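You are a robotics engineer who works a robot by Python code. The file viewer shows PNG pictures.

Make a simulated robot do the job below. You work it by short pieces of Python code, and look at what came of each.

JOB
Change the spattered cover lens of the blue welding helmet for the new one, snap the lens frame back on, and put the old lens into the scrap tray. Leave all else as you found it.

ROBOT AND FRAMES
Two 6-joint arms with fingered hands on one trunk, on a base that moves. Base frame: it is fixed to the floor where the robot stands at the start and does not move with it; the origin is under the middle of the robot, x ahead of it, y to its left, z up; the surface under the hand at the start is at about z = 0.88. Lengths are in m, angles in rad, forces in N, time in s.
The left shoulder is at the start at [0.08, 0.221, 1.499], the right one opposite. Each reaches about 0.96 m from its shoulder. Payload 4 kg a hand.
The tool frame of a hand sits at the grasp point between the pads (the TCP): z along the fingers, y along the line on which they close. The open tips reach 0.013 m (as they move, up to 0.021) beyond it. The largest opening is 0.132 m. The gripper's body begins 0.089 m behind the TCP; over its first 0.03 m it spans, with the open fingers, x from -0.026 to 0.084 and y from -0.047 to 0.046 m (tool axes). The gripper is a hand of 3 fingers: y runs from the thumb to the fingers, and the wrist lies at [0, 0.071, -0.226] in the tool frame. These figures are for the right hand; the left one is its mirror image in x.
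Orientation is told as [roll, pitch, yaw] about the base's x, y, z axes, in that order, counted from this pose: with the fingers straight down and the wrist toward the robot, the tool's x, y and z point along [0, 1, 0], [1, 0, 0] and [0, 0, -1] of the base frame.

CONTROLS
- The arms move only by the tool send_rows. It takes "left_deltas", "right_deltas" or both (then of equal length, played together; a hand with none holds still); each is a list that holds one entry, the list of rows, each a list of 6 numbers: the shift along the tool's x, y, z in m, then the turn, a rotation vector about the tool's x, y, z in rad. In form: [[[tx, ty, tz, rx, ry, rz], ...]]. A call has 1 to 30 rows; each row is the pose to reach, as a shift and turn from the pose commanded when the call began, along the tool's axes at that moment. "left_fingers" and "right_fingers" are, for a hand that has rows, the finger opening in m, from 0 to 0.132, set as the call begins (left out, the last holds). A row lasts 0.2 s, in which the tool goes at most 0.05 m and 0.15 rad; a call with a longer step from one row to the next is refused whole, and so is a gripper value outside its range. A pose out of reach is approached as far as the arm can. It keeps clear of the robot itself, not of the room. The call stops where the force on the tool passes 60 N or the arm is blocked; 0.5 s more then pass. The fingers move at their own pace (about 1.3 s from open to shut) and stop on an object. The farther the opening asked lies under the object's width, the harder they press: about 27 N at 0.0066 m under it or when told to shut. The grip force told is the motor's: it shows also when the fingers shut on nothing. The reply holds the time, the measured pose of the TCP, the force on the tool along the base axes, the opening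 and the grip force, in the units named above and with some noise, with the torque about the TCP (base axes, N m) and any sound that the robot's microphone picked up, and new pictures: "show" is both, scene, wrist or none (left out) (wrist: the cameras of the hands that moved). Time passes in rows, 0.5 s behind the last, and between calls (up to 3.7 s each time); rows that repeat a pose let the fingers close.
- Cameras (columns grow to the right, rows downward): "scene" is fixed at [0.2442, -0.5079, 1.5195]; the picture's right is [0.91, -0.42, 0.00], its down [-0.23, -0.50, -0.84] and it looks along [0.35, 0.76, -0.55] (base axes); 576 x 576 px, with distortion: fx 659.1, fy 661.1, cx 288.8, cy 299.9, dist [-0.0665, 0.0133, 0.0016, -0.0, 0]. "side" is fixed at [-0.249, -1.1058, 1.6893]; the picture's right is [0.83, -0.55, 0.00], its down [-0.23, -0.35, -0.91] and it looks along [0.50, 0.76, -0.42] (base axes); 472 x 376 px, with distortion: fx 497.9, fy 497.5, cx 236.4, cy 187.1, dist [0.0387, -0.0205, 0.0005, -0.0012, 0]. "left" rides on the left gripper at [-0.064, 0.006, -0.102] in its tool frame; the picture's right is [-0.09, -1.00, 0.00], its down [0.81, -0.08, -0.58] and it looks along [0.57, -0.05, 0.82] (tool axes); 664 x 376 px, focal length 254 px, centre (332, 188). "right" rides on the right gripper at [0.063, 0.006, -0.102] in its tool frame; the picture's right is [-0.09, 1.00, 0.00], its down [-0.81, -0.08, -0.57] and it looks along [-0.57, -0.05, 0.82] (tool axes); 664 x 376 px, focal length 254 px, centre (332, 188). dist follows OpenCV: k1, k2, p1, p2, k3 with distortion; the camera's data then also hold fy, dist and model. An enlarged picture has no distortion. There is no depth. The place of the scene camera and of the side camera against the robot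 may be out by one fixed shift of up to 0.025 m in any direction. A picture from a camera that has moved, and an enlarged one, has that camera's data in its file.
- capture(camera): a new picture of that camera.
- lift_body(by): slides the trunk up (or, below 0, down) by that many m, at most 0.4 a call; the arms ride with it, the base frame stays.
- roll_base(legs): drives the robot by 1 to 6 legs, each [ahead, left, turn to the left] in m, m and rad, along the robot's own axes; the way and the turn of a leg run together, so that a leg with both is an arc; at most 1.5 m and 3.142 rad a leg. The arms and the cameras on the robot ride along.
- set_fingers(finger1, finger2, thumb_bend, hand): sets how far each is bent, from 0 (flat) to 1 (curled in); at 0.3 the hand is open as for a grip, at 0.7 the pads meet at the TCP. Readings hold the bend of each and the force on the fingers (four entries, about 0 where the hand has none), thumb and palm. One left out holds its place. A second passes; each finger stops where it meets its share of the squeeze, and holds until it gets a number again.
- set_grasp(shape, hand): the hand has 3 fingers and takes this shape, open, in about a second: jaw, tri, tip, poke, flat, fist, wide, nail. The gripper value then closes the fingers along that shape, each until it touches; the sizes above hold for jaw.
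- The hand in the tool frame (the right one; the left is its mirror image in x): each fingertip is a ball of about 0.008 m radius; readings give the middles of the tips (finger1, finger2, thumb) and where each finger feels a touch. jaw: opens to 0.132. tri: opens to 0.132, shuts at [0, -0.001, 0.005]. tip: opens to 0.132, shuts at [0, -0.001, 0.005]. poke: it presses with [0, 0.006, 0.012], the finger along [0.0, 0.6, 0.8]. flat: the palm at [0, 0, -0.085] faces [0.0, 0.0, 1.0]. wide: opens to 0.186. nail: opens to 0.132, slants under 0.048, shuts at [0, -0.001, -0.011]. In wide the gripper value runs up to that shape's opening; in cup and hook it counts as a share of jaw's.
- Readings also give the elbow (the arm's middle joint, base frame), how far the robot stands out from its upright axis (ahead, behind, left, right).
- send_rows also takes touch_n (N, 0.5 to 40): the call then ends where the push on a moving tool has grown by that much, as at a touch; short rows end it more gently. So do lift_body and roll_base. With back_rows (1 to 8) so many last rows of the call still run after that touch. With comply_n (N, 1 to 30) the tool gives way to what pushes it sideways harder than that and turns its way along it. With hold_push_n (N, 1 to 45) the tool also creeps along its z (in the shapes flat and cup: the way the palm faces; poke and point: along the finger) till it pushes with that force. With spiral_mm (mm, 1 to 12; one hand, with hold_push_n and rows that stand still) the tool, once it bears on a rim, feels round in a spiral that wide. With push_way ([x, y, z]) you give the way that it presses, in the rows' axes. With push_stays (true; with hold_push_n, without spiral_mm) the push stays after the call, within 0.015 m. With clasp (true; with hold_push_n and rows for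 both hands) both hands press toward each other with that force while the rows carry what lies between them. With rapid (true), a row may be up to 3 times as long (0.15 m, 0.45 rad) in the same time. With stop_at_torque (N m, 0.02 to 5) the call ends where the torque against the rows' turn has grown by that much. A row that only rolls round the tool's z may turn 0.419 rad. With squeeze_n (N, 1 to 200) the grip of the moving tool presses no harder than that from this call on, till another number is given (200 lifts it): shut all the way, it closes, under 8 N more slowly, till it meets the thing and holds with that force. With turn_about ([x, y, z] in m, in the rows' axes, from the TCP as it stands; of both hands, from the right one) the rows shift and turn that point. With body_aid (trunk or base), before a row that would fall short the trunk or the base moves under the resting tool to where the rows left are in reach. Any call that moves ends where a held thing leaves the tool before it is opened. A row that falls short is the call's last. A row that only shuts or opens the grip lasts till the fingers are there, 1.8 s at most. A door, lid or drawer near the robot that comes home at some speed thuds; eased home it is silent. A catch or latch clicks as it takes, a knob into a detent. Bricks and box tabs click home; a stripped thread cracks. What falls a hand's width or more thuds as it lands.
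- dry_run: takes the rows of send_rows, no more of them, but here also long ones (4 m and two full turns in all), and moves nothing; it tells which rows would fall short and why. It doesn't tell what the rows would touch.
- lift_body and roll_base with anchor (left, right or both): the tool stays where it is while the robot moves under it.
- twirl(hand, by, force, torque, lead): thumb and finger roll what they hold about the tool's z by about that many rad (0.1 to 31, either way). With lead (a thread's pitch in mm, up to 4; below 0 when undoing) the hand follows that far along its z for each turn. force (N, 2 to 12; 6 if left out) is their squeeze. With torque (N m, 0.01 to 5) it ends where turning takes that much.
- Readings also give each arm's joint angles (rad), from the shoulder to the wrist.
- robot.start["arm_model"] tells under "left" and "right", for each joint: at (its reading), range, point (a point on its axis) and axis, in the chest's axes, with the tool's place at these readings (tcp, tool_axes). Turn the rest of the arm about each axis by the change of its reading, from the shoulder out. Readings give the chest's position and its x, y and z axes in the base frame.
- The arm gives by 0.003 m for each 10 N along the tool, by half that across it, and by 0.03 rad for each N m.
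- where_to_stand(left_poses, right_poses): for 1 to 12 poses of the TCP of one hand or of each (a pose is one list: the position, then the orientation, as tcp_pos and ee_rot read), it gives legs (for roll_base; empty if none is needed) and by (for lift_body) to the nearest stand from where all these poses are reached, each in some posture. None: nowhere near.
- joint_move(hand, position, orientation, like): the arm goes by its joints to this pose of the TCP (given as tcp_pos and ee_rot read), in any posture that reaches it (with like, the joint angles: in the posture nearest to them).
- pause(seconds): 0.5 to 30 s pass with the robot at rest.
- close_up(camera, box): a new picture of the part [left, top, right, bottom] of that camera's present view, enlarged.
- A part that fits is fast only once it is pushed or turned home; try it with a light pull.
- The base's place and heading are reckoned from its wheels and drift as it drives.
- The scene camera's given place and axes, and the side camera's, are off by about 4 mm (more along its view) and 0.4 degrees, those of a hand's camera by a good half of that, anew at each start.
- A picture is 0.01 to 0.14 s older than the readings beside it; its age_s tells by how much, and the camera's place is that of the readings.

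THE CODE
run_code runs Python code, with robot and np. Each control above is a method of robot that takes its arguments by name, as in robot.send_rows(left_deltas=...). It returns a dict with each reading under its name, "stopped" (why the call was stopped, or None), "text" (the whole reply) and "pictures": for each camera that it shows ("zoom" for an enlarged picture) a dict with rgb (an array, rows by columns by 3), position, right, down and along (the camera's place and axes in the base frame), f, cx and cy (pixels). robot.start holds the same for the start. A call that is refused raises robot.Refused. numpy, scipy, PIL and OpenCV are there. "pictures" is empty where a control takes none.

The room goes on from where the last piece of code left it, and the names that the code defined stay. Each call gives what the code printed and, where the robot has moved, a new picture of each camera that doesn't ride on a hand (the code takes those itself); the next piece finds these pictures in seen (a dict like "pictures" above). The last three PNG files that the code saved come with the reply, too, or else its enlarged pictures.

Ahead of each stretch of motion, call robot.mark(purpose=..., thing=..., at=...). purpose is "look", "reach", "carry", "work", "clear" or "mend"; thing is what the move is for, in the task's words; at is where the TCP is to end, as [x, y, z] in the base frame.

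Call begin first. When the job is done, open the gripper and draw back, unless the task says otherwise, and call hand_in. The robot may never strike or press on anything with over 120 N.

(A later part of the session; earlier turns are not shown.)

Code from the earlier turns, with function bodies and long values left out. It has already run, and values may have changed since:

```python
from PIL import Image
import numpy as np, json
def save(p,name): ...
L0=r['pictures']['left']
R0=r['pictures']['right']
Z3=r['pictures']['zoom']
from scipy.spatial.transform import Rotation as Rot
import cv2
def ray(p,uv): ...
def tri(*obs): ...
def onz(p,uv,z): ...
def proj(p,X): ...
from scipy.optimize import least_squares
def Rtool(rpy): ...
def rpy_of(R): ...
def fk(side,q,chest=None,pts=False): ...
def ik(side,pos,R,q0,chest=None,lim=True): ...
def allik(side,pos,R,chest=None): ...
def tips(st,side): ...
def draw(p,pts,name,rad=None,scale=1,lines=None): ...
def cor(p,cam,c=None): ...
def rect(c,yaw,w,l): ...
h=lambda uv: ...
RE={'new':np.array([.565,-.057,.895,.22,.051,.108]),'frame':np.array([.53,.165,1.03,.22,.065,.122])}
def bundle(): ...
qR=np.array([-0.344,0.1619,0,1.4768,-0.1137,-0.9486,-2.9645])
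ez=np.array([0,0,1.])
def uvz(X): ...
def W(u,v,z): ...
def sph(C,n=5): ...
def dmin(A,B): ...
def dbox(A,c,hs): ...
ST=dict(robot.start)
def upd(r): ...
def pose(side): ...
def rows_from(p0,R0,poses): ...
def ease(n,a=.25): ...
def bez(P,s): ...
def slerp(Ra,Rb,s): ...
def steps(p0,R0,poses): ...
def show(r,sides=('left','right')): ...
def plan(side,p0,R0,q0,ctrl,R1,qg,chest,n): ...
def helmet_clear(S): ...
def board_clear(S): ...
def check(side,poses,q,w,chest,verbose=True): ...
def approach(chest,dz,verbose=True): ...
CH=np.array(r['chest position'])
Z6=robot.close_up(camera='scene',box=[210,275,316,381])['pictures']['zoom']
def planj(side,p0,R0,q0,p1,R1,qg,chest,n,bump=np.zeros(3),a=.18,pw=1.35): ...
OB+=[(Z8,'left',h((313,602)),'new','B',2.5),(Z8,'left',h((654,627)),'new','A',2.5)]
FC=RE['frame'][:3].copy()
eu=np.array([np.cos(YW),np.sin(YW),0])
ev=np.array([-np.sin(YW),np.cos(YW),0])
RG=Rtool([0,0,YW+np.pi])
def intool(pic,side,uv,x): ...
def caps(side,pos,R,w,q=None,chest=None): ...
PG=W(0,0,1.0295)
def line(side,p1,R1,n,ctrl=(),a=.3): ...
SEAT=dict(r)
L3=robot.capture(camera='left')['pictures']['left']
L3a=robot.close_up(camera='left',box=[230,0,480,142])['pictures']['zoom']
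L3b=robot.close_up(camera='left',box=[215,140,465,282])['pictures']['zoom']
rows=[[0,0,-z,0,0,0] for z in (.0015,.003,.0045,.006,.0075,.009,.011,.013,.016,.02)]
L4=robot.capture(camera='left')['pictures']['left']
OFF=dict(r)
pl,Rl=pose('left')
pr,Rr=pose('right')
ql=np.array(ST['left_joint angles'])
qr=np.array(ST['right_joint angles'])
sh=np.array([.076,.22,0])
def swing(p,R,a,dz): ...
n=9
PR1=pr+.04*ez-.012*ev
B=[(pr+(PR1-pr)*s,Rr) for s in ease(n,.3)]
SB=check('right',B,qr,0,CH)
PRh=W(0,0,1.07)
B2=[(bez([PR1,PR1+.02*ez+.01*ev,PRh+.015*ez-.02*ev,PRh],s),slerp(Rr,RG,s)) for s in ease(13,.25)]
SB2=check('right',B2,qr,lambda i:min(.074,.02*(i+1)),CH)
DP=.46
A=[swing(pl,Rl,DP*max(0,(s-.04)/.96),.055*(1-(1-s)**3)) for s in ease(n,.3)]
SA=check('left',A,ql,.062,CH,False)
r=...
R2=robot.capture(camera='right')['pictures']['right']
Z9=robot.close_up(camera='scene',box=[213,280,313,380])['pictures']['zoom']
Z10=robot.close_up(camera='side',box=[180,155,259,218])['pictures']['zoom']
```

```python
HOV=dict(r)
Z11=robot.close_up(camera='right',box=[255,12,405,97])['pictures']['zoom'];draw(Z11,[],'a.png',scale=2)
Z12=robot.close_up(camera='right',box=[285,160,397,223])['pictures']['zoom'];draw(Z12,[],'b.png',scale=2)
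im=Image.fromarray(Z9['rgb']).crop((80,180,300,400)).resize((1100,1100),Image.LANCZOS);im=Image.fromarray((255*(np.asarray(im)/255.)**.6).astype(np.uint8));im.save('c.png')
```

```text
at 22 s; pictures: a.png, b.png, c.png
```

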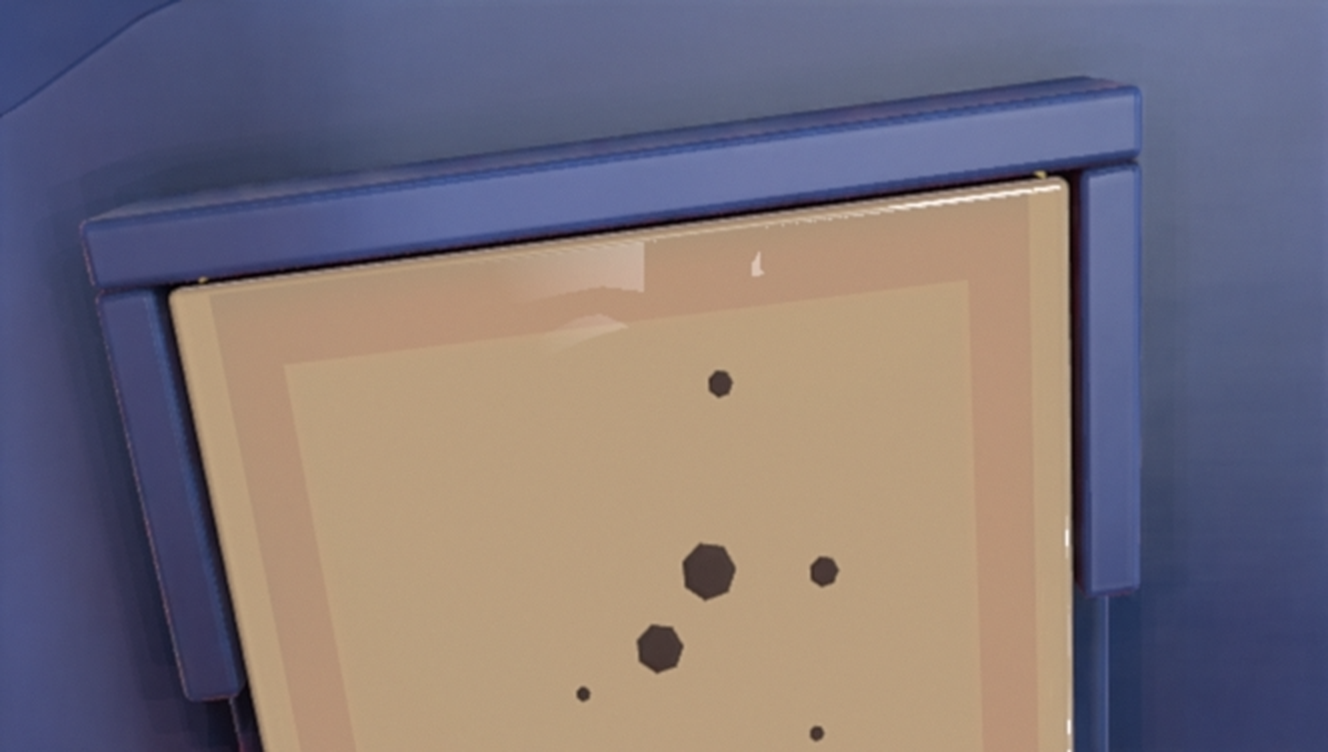

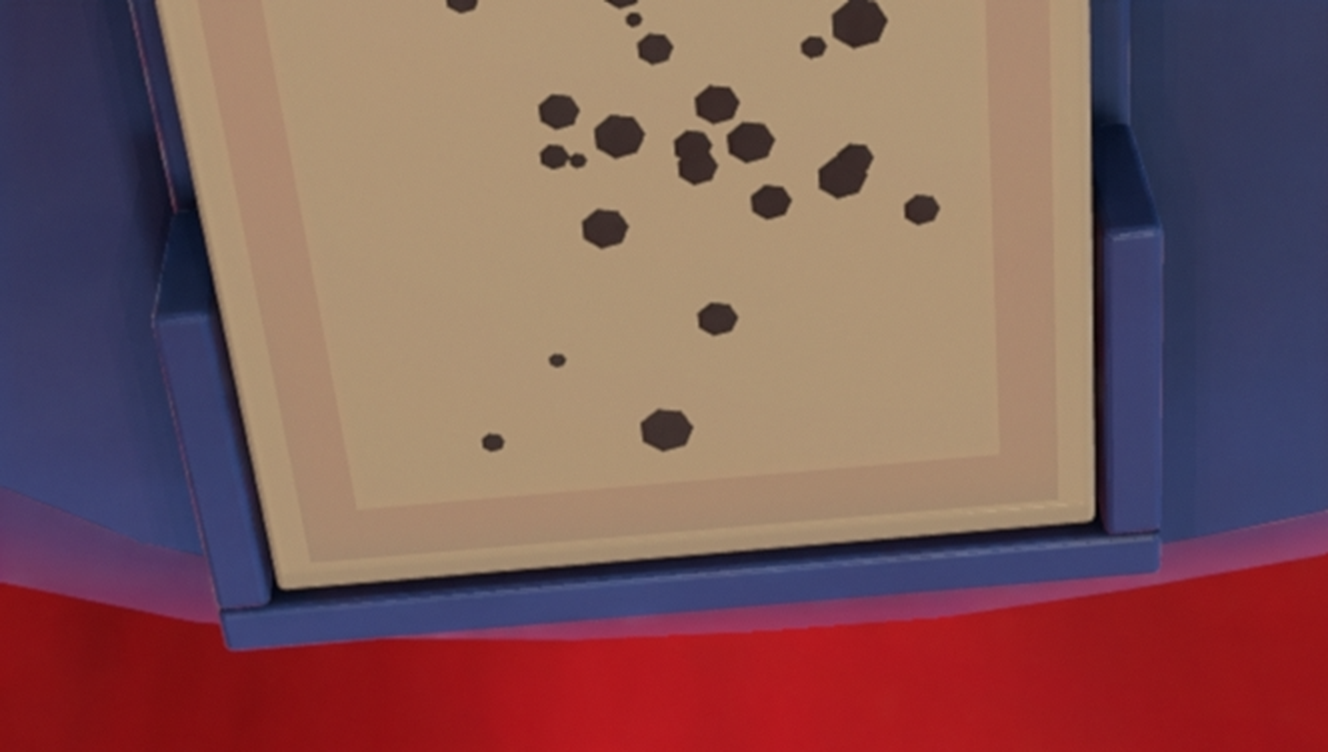

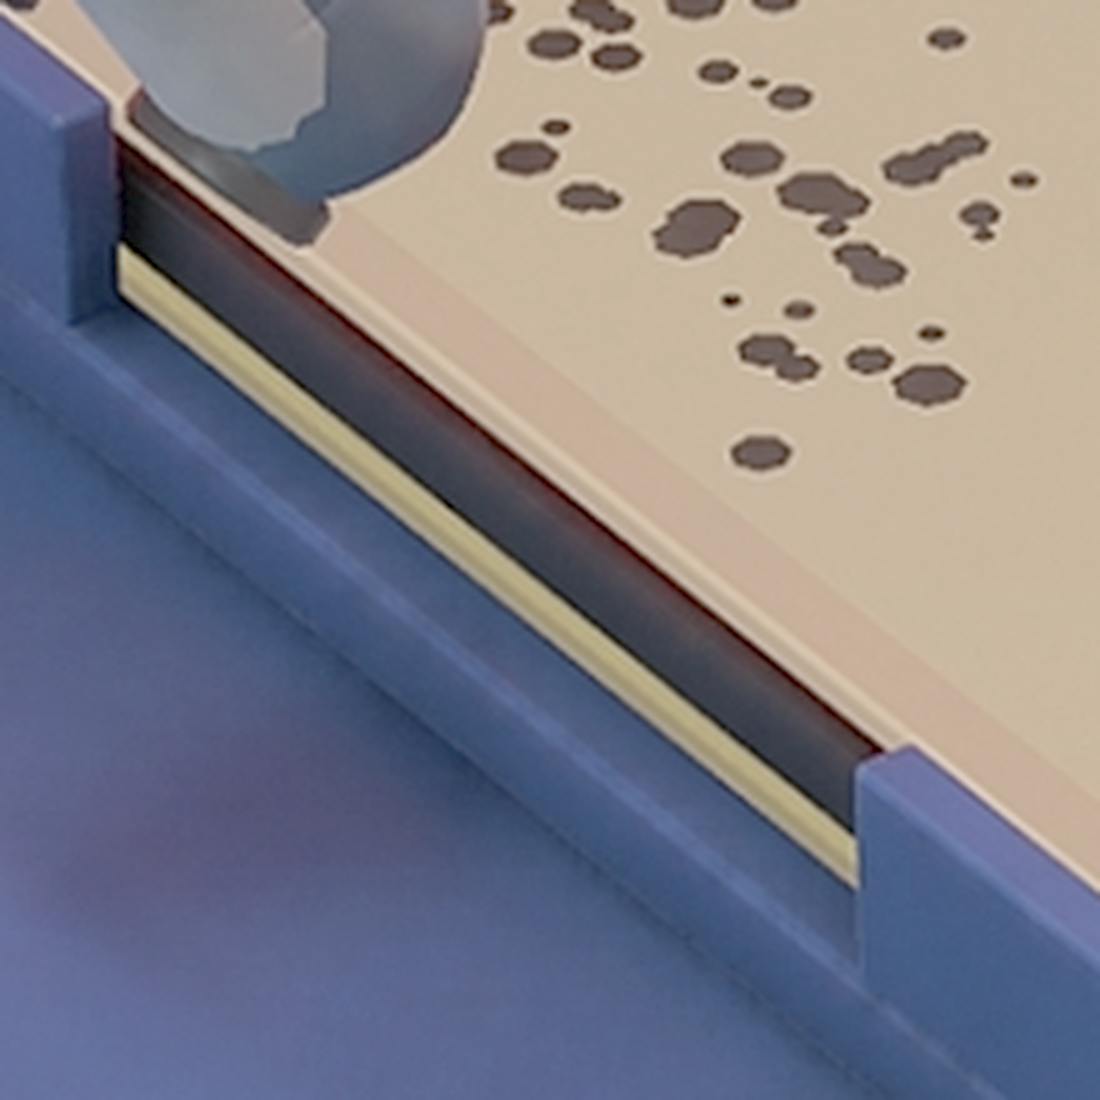

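```python
h3=lambda uv:(np.array(uv)+.5)/3-.5
RE['pocket']=np.array([*FC[:2],1.029,.229,.059,.116]);RE['old']=np.array([*FC[:2],1.028,.229,.051,.108])
OB+=[(Z11,'right',h((81,222)),'pocket','D',2.5),(Z11,'right',h((1141,85)),'pocket','C',2.5),(Z12,'right',h((227,652)),'pocket','A',2.5),(Z12,'right',h((1161,571)),'pocket','B',2.5)]
OB+=[(Z9,'scene',h(uv),'pocket',k,1.5) for k,uv in dict(A=(463,154),B=(64,316),C=(641,768),D=(1052,586)).items()]
OB+=[(Z10,'side',h3(uv),'pocket',k,1.5) for k,uv in dict(B=(338,437),C=(787,613),D=(1011,515)).items()]
OB+=[(Z11,'right',h((168,290)),'old','D',2.5),(Z11,'right',h((1069,177)),'old','C',2.5),(Z12,'right',h((279,591)),'old','A',2.5),(Z12,'right',h((1096,520)),'old','B',2.5),(Z9,'scene',h((456,184)),'old','A',1.5),(Z10,'side',h3((371,436)),'old','B',1.5)]
OB+=[(L3a,'left',(56,25),'frame','B',2),(L3a,'left',(590,84),'frame','A',2),(L3b,'left',(146,319),'frame','C',2),(L3b,'left',(438,336),'frame','D',2)]
s=bundle();print(s.fun[-42:].round(1))
for k in RE: print(k,uvz(RE[k][:3]))
TR=tips(HOV,'right')
draw(cor(Z9,'scene'),TR,'a.png',.008,2);draw(cor(Z10,'side'),TR,'b.png',.008,3);draw(cor(R2,'right'),TR,'c.png',.008,2)
```

```text
cost 29.275458817648115 shift [ 0.0154 -0.0069  0.0146]
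scene [ 0.0165 -0.006   0.0145  0.0051 -0.0027 -0.0095]
side [ 0.0149 -0.008   0.0153 -0.0024 -0.0013  0.0012]
left [ 0.0003  0.0001 -0.0007  0.0013 -0.0052 -0.0038]
right [-0.0013  0.0008 -0.001   0.0005 -0.0011  0.0013]
new [ 0.5641 -0.0566  0.8952  0.228   0.051   0.108 ] +- [0.0005 0.0006 0.0007 0.0034 0.0004 0.0004]
frame [0.5337 0.1658 1.0318 0.231  0.0668 0.124 ] +- [0.0004 0.0006 0.0007 0.0023 0.0003 0.0004]
pocket [0.5328 0.1646 1.0303 0.2397 0.0583 0.1151] +- [0.0005 0.0009 0.0008 0.0026 0.0003 0.0005]
old [0.5329 0.1644 1.0299 0.2395 0.0505 0.1071] +- [0.0005 0.001  0.001  0.0032 0.0004 0.0007]
[-0.4  0.1  0.5  0.1  0.2 -0.4 -0.2  0.4 -0.6  0.4  0.6 -0.4  0.2  1.5
 -0.2 -1.1  0.6 -0.4 -0.1  0.4 -0.  -0.2 -0.2  0.1  0.2 -0.1  0.1 -0.4
 -0.2  0.2 -0.2 -0.3  0.2  0.3  1.3  0.6  2.   0.1  1.1  0.2  0.2  1.2]
new [-0.0213 -0.2232  0.8952]
frame [-0.0004  0.0003  1.0318]
pocket [-0.0015 -0.0007  1.0303]
old [-0.0016 -0.0009  1.0299]
at 22 s; pictures: a.png, b.png, c.png
```

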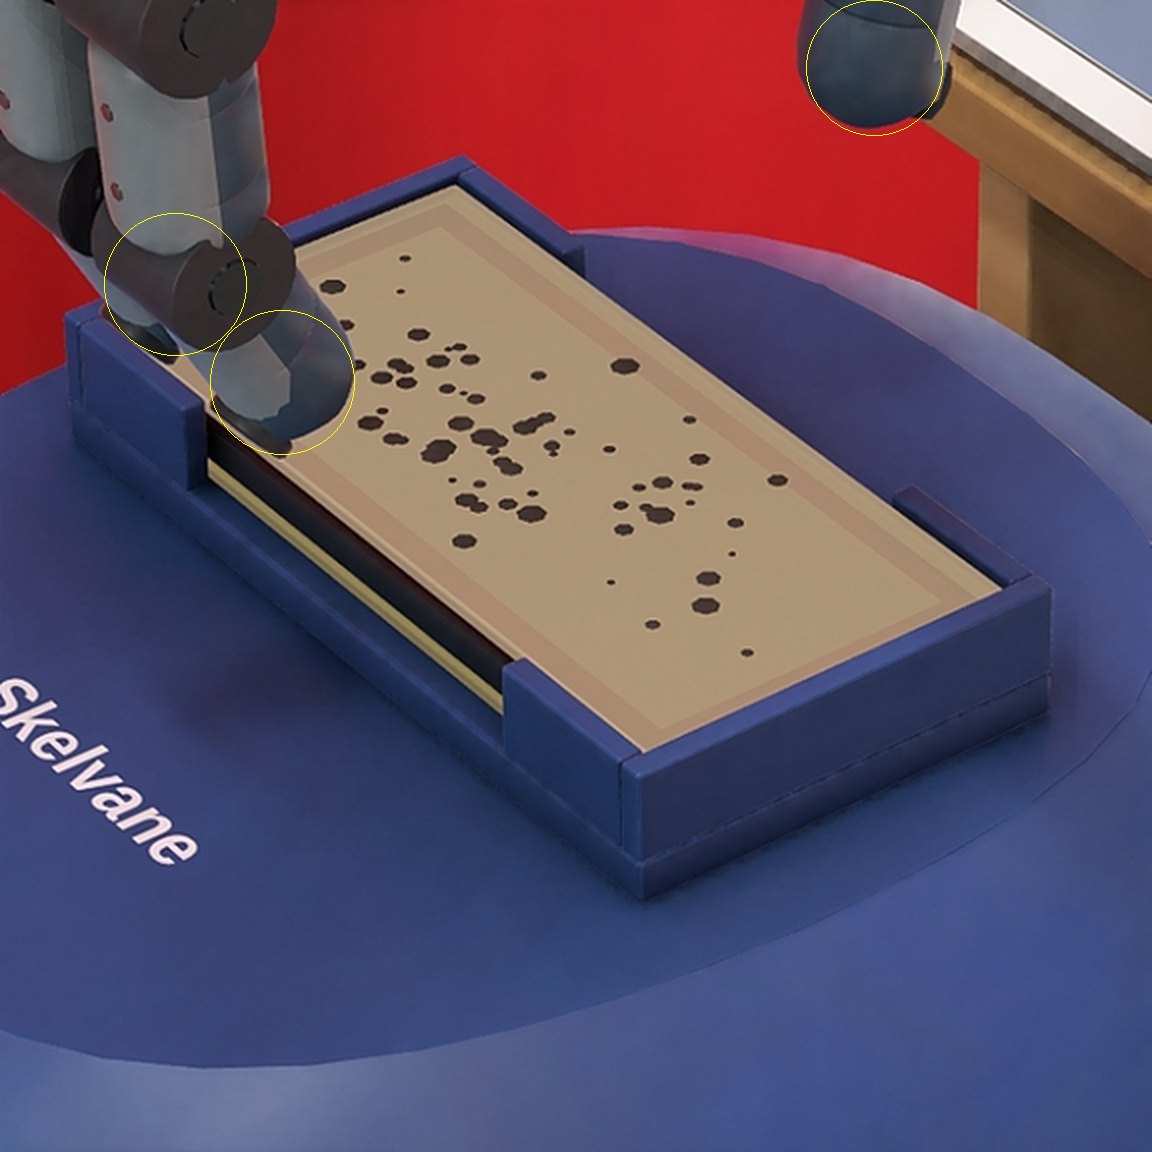

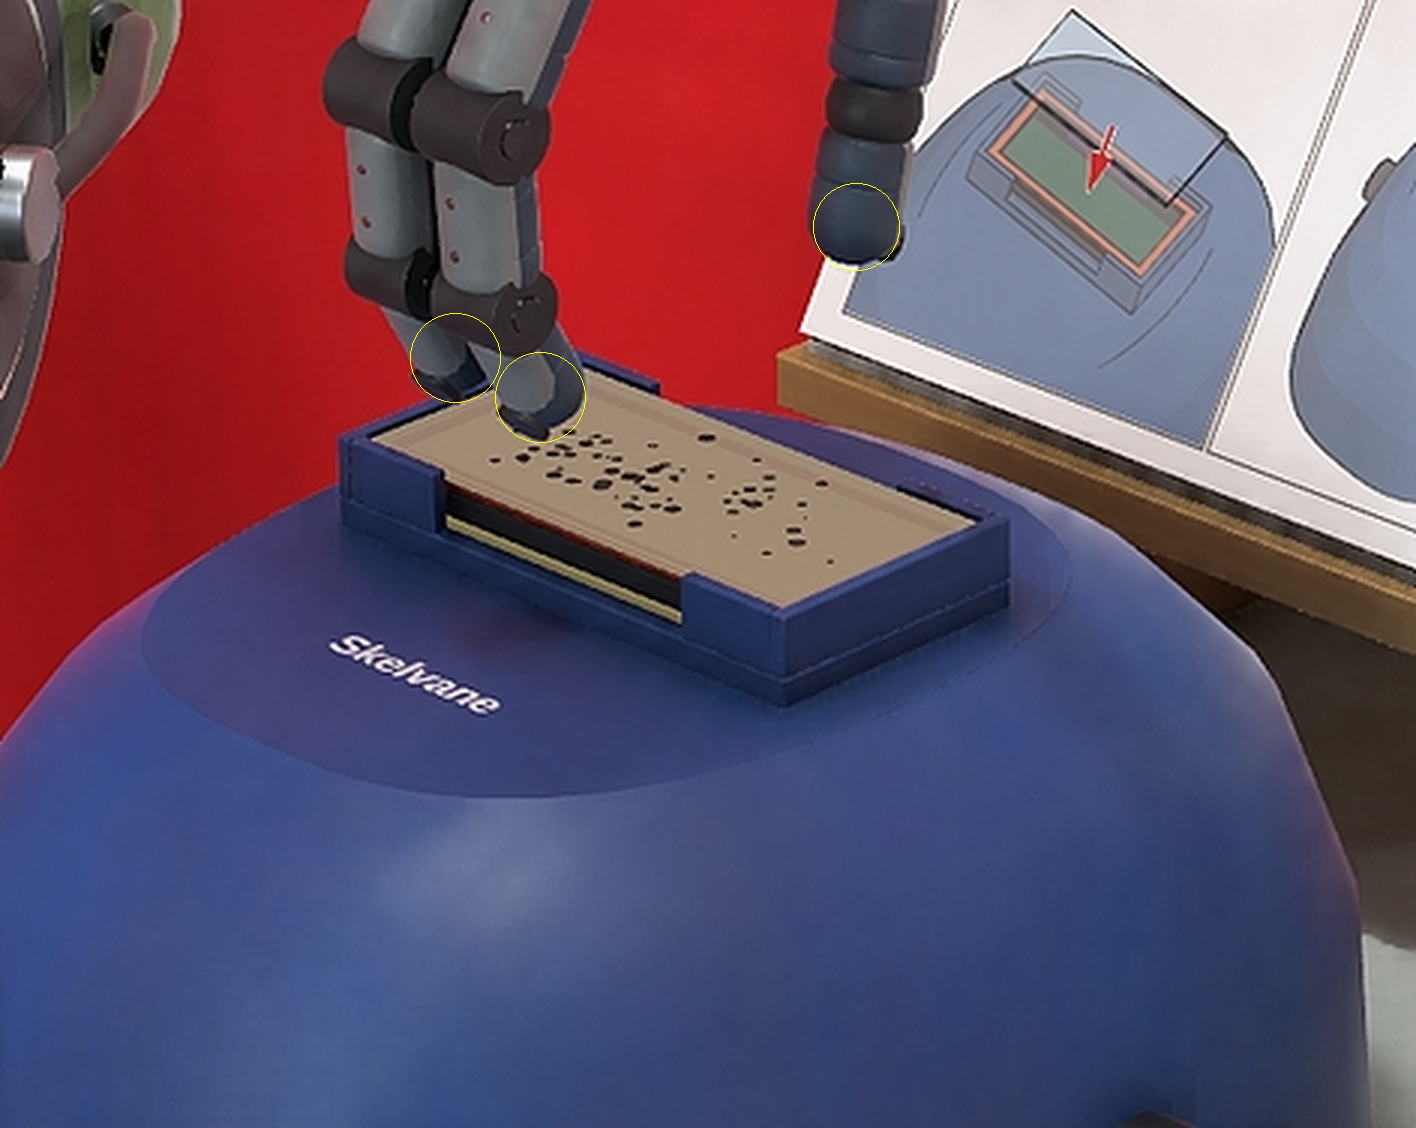

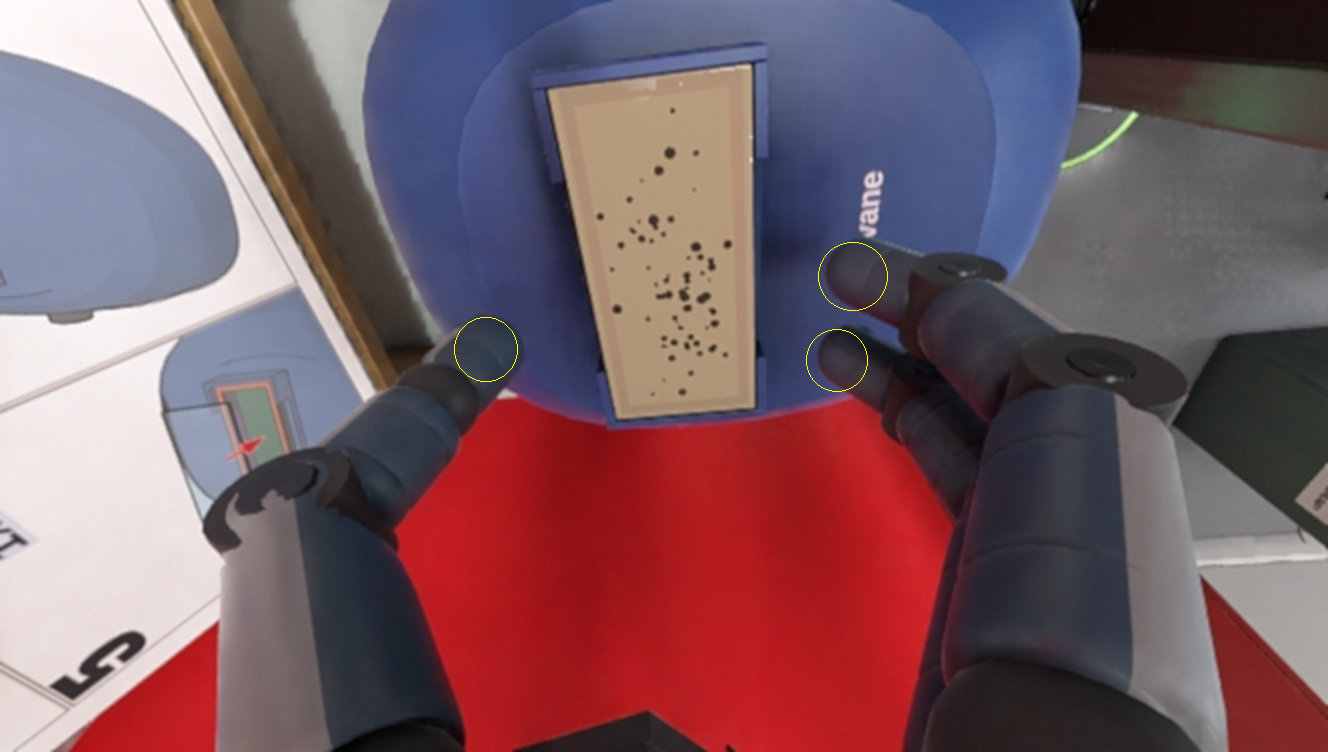

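```python
def warp_to(src,dst):
    s=dst['f']/src['f'];M=np.array([[s,0,dst['cx']-s*src['cx']],[0,s,dst['cy']-s*src['cy']]])
    return cv2.warpAffine(np.asarray(src['rgb']),M,(dst['rgb'].shape[1],dst['rgb'].shape[0]),flags=cv2.INTER_CUBIC)
def shift(a,b,box,m=12):
    x0,y0,x1,y1=box;ga=cv2.cvtColor(a,cv2.COLOR_RGB2GRAY).astype(np.float32);gb=cv2.cvtColor(b,cv2.COLOR_RGB2GRAY).astype(np.float32)
    c=cv2.matchTemplate(gb[y0-m:y1+m,x0-m:x1+m],ga[y0:y1,x0:x1],cv2.TM_CCOEFF_NORMED);_,v,_,(x,y)=cv2.minMaxLoc(c)
    f=lambda l,c_,r:0.5*(l-r)/(l-2*c_+r)
    if 0<x<2*m and 0<y<2*m: return round(x-m+f(*c[y,x-1:x+2]),2),round(y-m+f(*c[y-1:y+2,x]),2),round(v,3)
    return x-m,y-m,v
a=warp_to(Z6,Z9);b=np.asarray(Z9['rgb'])
print('logo',shift(a,b,(13,340,105,440)),'dots',shift(a,b,(300,225,395,335)),shift(a,b,(205,160,290,275)),'shelf',shift(a,b,(490,60,560,110)))
a3=warp_to(Z3,Z10);print('side logo',shift(a3,np.asarray(Z10['rgb']),(105,205,172,243)))
```

```text
logo (np.float32(-0.94), np.float32(-0.37), 0.957) dots (np.float32(-1.35), np.float32(-0.62), 0.603) (np.float32(-1.42), np.float32(-0.47), 0.715) shelf (np.float32(-0.31), np.float32(0.17), 0.98)
side logo (np.float32(-0.34), np.float32(-0.02), 0.953)
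at 22 s; pictures: none, as the robot has not moved
```

```python
RP=Rtool([0,0,.236+np.pi]);PP=W(-.0015,-.0007,1.0327)
robot.mark(purpose='reach',thing='old cover lens',at=list(map(float,PP)))
r=upd(robot.send_rows(right_deltas=[line('right',PP,RP,6)],right_fingers=.064));show(r,['right']);print(r['right_fingertips'])
TR=tips(r,'right');print([uvz(t) for t in TR])
def looks(tag=None,T=()):
    a=robot.close_up(camera='scene',box=[213,275,313,375])['pictures']['zoom']
    b=robot.close_up(camera='side',box=[180,155,259,218])['pictures']['zoom']
    c=robot.close_up(camera='right',box=[50,0,614,320])['pictures']['zoom']
    draw(cor(a,'scene'),T,'a.png',.008,2);draw(cor(b,'side'),T,'b.png',.008,3);draw(cor(c,'right'),T,'c.png',.008,2)
    return a,b,c
V1=looks(T=TR)
```

```text
t 24.4 stopped None
right uvz [-0.0017 -0.0009  1.0344] rot [0.002, -0.002, -2.902] F [-0.5, -0.3, -0.4] M [0.02, -0.02, 0.0] w 0.0634 grip 0.0 q [-0.766, 0.414, 0.0, 1.314, -0.367, -1.126, -2.56]
   right joints allow a turn about the tool's z of: [1.92, -0.349]
   chest position: [0.0032, 0.0021, 1.5719]
[[0.0121, 0.0399, 0.0051], [-0.0123, 0.041, 0.0049], [0.0003, -0.0407, 0.0041]]
[array([-0.0415, -0.0134,  1.0294]), array([-0.0429,  0.011 ,  1.0296]), array([ 0.039 , -0.0007,  1.0302])]
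at 24 s; pictures: scene, side, a.png, b.png, c.png
```

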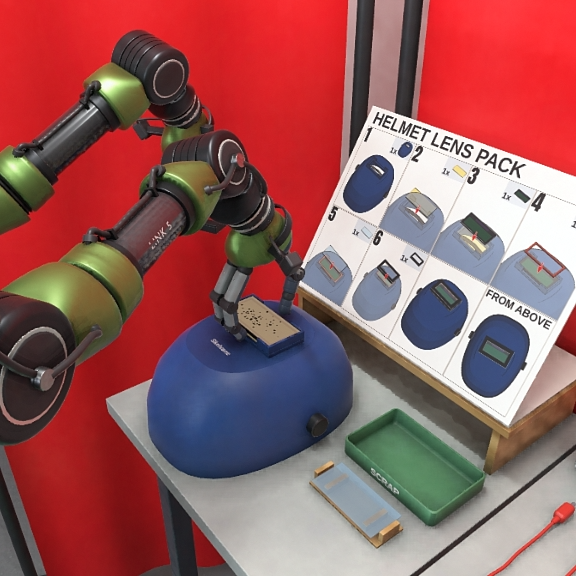

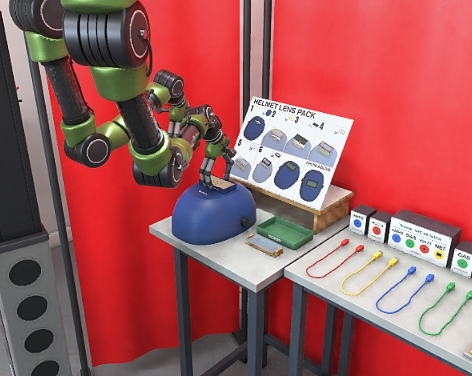

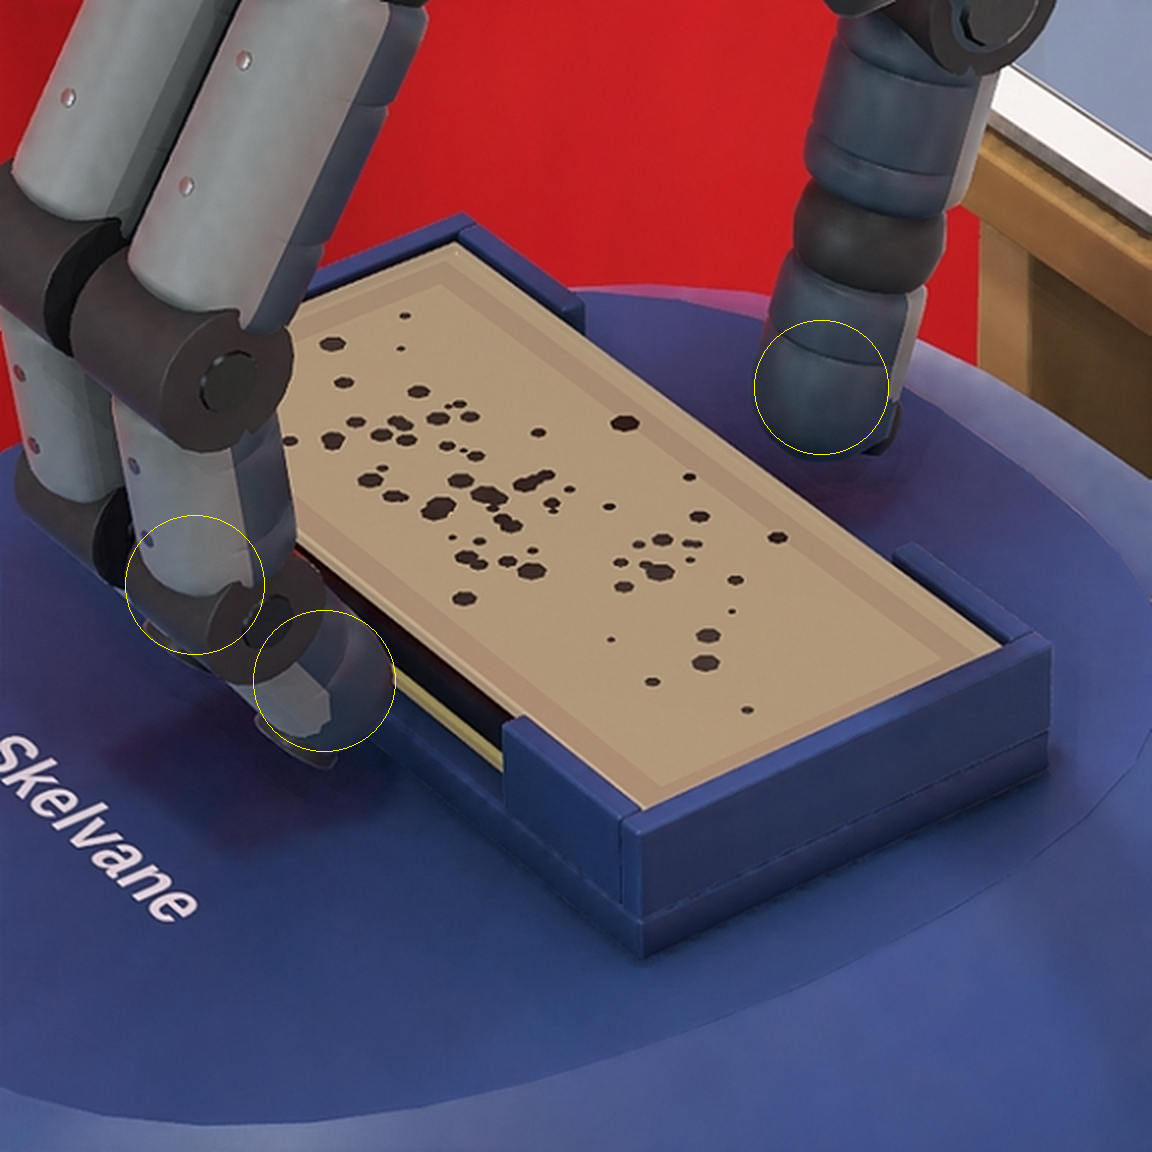

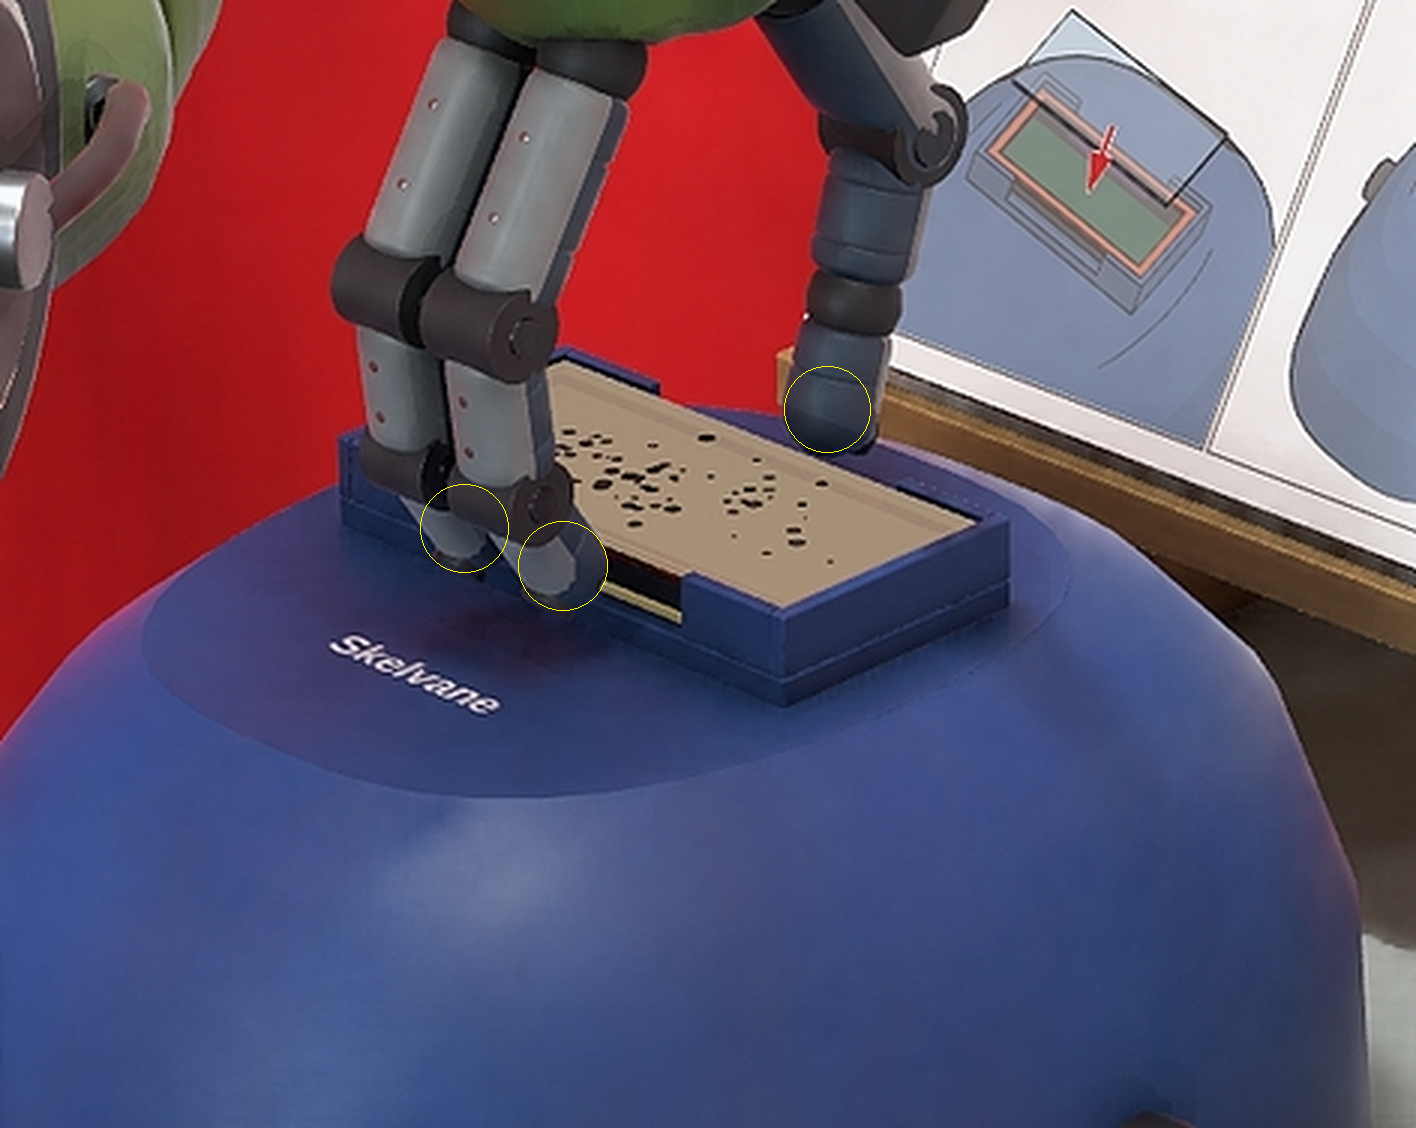

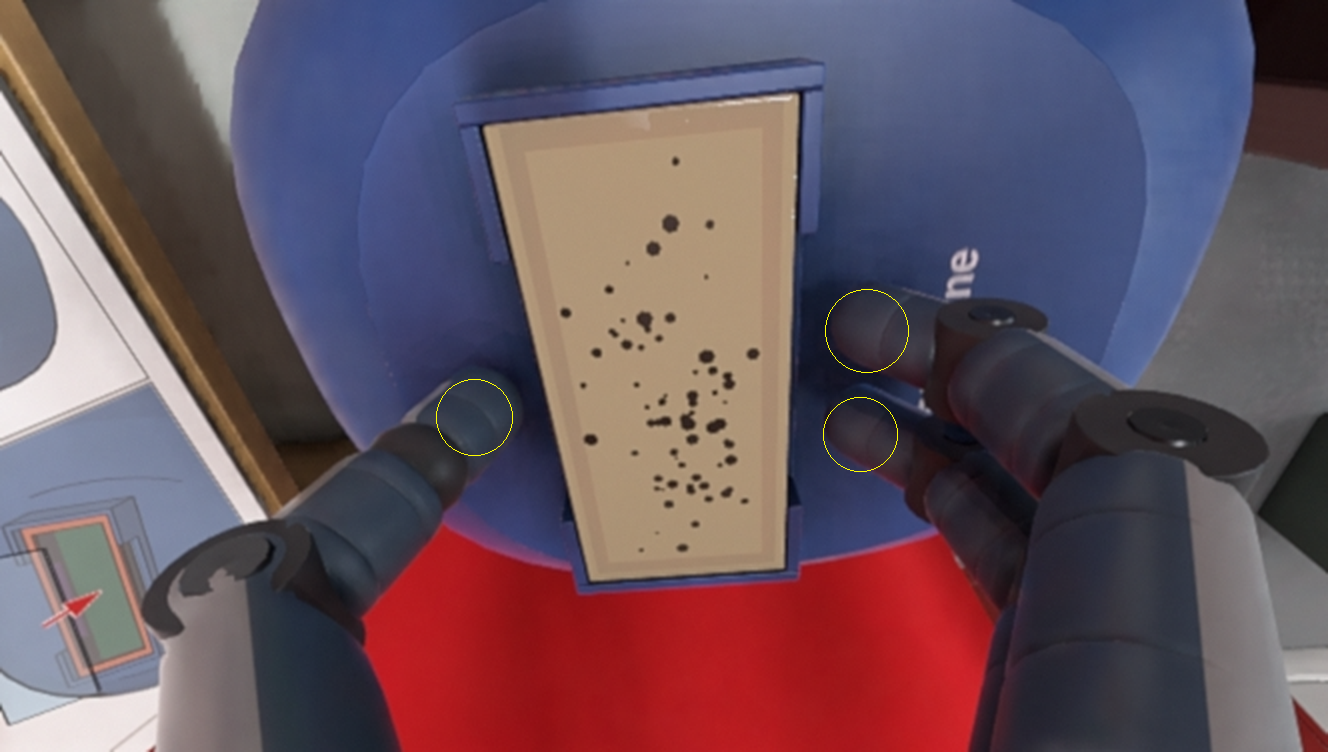

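```python
CAMT={}
def camtool(side):
    # camera pose in tool frame from spec
    if side=='right': pos,rt,dn,al=[0.063,0.006,-0.102],[-0.09,1,0],[-.81,-.08,-.57],[-.57,-.05,.82]
    return pos
def rel(pic,st,side):
    p=np.array(st[side+'_tcp_pos']);R=Rtool(st[side+'_ee_rot'])
    return R.T@(pic['position']-p),R.T@np.array([pic['right'],pic['down'],pic['along']]).T
for pic,st,sd_ in [(R0,robot.start,'right'),(R2,HOV,'right'),(V1[2],r,'right'),(L3,SEAT,'left'),(L4,OFF,'left'),(L0,robot.start,'left')]:
    a,b=rel(pic,st,sd_);print(sd_,a,b.T.ravel())
CAMT['right']=rel(V1[2],r,'right');CAMT['left']=rel(L3,SEAT,'left')
def toolcam(pic,side):
    q=dict(pic);q['position']=CAMT[side][0];q['right'],q['down'],q['along']=CAMT[side][1].T;return cor(q,side)
# object frame: x=u (short), y=v (long), z up ; nominal in tool for flipped grasp
RN=RG.T@np.c_[eu,ev,ez]
def corners(w,l): return dict(A=np.array([w/2,l/2,0]),B=np.array([-w/2,l/2,0]),C=np.array([-w/2,-l/2,0]),D=np.array([w/2,-l/2,0]))
def pnp(obs,side,w,l,level=False):
    K=corners(w,l)
    def f(x):
        R=RN@Rot.from_rotvec(x[3:]).as_matrix()
        return np.concatenate([proj(toolcam(p,side),RN@x[:3]+R@K[k])-uv for p,k,uv in obs]+([x[3:5]*1e3] if level else []))
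    s=least_squares(f,np.zeros(6),x_scale=1e-3);return s.x,np.abs(s.fun).max()
ob=[(V1[2],k,h(uv)) for k,uv in dict(D=(483,125),C=(799,92),A=(588,582),B=(785,569)).items()]
print(pnp(ob,'right',.0508,.108),pnp(ob,'right',.0508,.108,True))
ob=[(Z11,'D',h((168,290))),(Z11,'C',h((1069,177))),(Z12,'A',h((279,591))),(Z12,'B',h((1096,520)))]
print(pnp(ob,'right',.0508,.108),pnp(ob,'right',.0508,.108,True))
```

```text
right [ 0.0635  0.0066 -0.1007] [-0.0926  0.9957  0.0013 -0.815  -0.0751 -0.5746 -0.5721 -0.0543  0.8184]
right [ 0.0645  0.0065 -0.1032] [-0.0891  0.996  -0.0012 -0.8136 -0.0735 -0.5766 -0.5744 -0.0503  0.817 ]
right [ 0.0642  0.0068 -0.1006] [-0.0917  0.9958  0.0001 -0.8147 -0.075  -0.5752 -0.5727 -0.0528  0.8181]
left [-0.0624  0.0076 -0.1019] [-0.0928 -0.9957  0.0017  0.8151 -0.0771 -0.5742  0.5718 -0.0519  0.8187]
left [-0.0642  0.0067 -0.101 ] [-0.0916 -0.9958 -0.0017  0.8131 -0.0739 -0.5774  0.5748 -0.0544  0.8165]
left [-0.0648  0.0067 -0.1014] [-0.0941 -0.9955 -0.0014  0.8141 -0.0761 -0.5756  0.573  -0.0553  0.8177]
(array([-0.0002,  0.0005, -0.0066,  0.0055, -0.0064, -0.0038]), np.float64(1.0178629498792588)) (array([-0.0002,  0.0005, -0.0064,  0.0001, -0.    , -0.0035]), np.float64(1.0722755737433545))
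(array([-0.0014,  0.001 , -0.0437, -0.0007, -0.0039,  0.0152]), np.float64(0.9687271611880988)) (array([-0.0014,  0.001 , -0.0437, -0.    , -0.0001,  0.0154]), np.float64(0.8897279841806949))
at 24 s; pictures: none, as the robot has not moved
```

```python
def avgcam(side,n=12):
    P=[robot.capture(camera=side)['pictures'][side] for _ in range(n)]
    pos=np.array([p['position'] for p in P]);ax=np.array([[p['right'],p['down'],p['along']] for p in P])
    return pos.mean(0),ax.mean(0).T,pos.std(0),ax.std(0).max()
a=avgcam('right');print(a)
print(V1[2]['position'],Z11['position'],Z12['position'],R2['position'])
```

```text
(array([0.5415, 0.1007, 1.1351]), array([[-0.9891, -0.1196, -0.0858],
       [-0.1472,  0.8106,  0.5669],
       [ 0.0017,  0.5734, -0.8193]]), array([0., 0., 0.]), np.float64(1.1102230246251565e-16))
[0.5415 0.1007 1.1351] [0.5419 0.1    1.1729] [0.5419 0.1    1.1729] [0.5419 0.1    1.1729]
at 24 s; pictures: none, as the robot has not moved
```

```python
def orth(A): u_,_,vt=np.linalg.svd(A);return u_@vt
CAMT['right']=(np.array([.0635,.0064,-.102]),orth(np.array([[-.0918,.9958,0],[-.8143,-.075,-.5756],[-.5732,-.0528,.8177]]).T))
CAMT['left']=(np.array([-.0635,.0064,-.102]),orth(np.array([[-.0918,-.9958,0],[.8143,-.075,-.5756],[.5732,-.0528,.8177]]).T))
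def cpose(side,pic=None):
    pic=pic or robot.capture(camera=side)['pictures'][side]
    R=orth(np.array([pic['right'],pic['down'],pic['along']]).T)@CAMT[side][1].T
    return np.array(pic['position'])-R@CAMT[side][0],R
p,R=cpose('right');print(uvz(p),rpy_of(R))
robot.mark(purpose='work',thing='pinch the old cover lens',at=list(map(float,PP)))
r=upd(robot.send_rows(right_deltas=[[[0]*6]],right_fingers=0.0,squeeze_n=6));show(r,['right']);print(r['right_fingertips'],r['right_finger forces'])
GOLD=dict(r);p,R=cpose('right');print(uvz(p),rpy_of(R))
V2=looks()
```

```text
[-0.0021 -0.0016  1.0329] [ 0.0026 -0.002  -2.902 ]
t 25.9 stopped None
right uvz [-0.0017 -0.0012  1.0339] rot [0.002, 0.0, -2.902] F [0.0, 0.2, 1.3] M [0.0, 0.02, 0.02] w 0.0476 grip 6.7 q [-0.766, 0.414, 0.0, 1.316, -0.367, -1.126, -2.56]
   right joints allow a turn about the tool's z of: [1.92, -0.349]
   chest position: [0.0033, 0.0021, 1.572]
[[0.012, 0.0306, 0.0051], [-0.0119, 0.0306, 0.005], [-0.0002, -0.0317, 0.0042]] [2.1, 2.5, 0.1, 0.0, 5.7, 0.0]
[-0.001   0.0003  1.0335] [ 0.0011  0.0004 -2.9019]
at 26 s; pictures: scene, side, a.png, b.png, c.png
```

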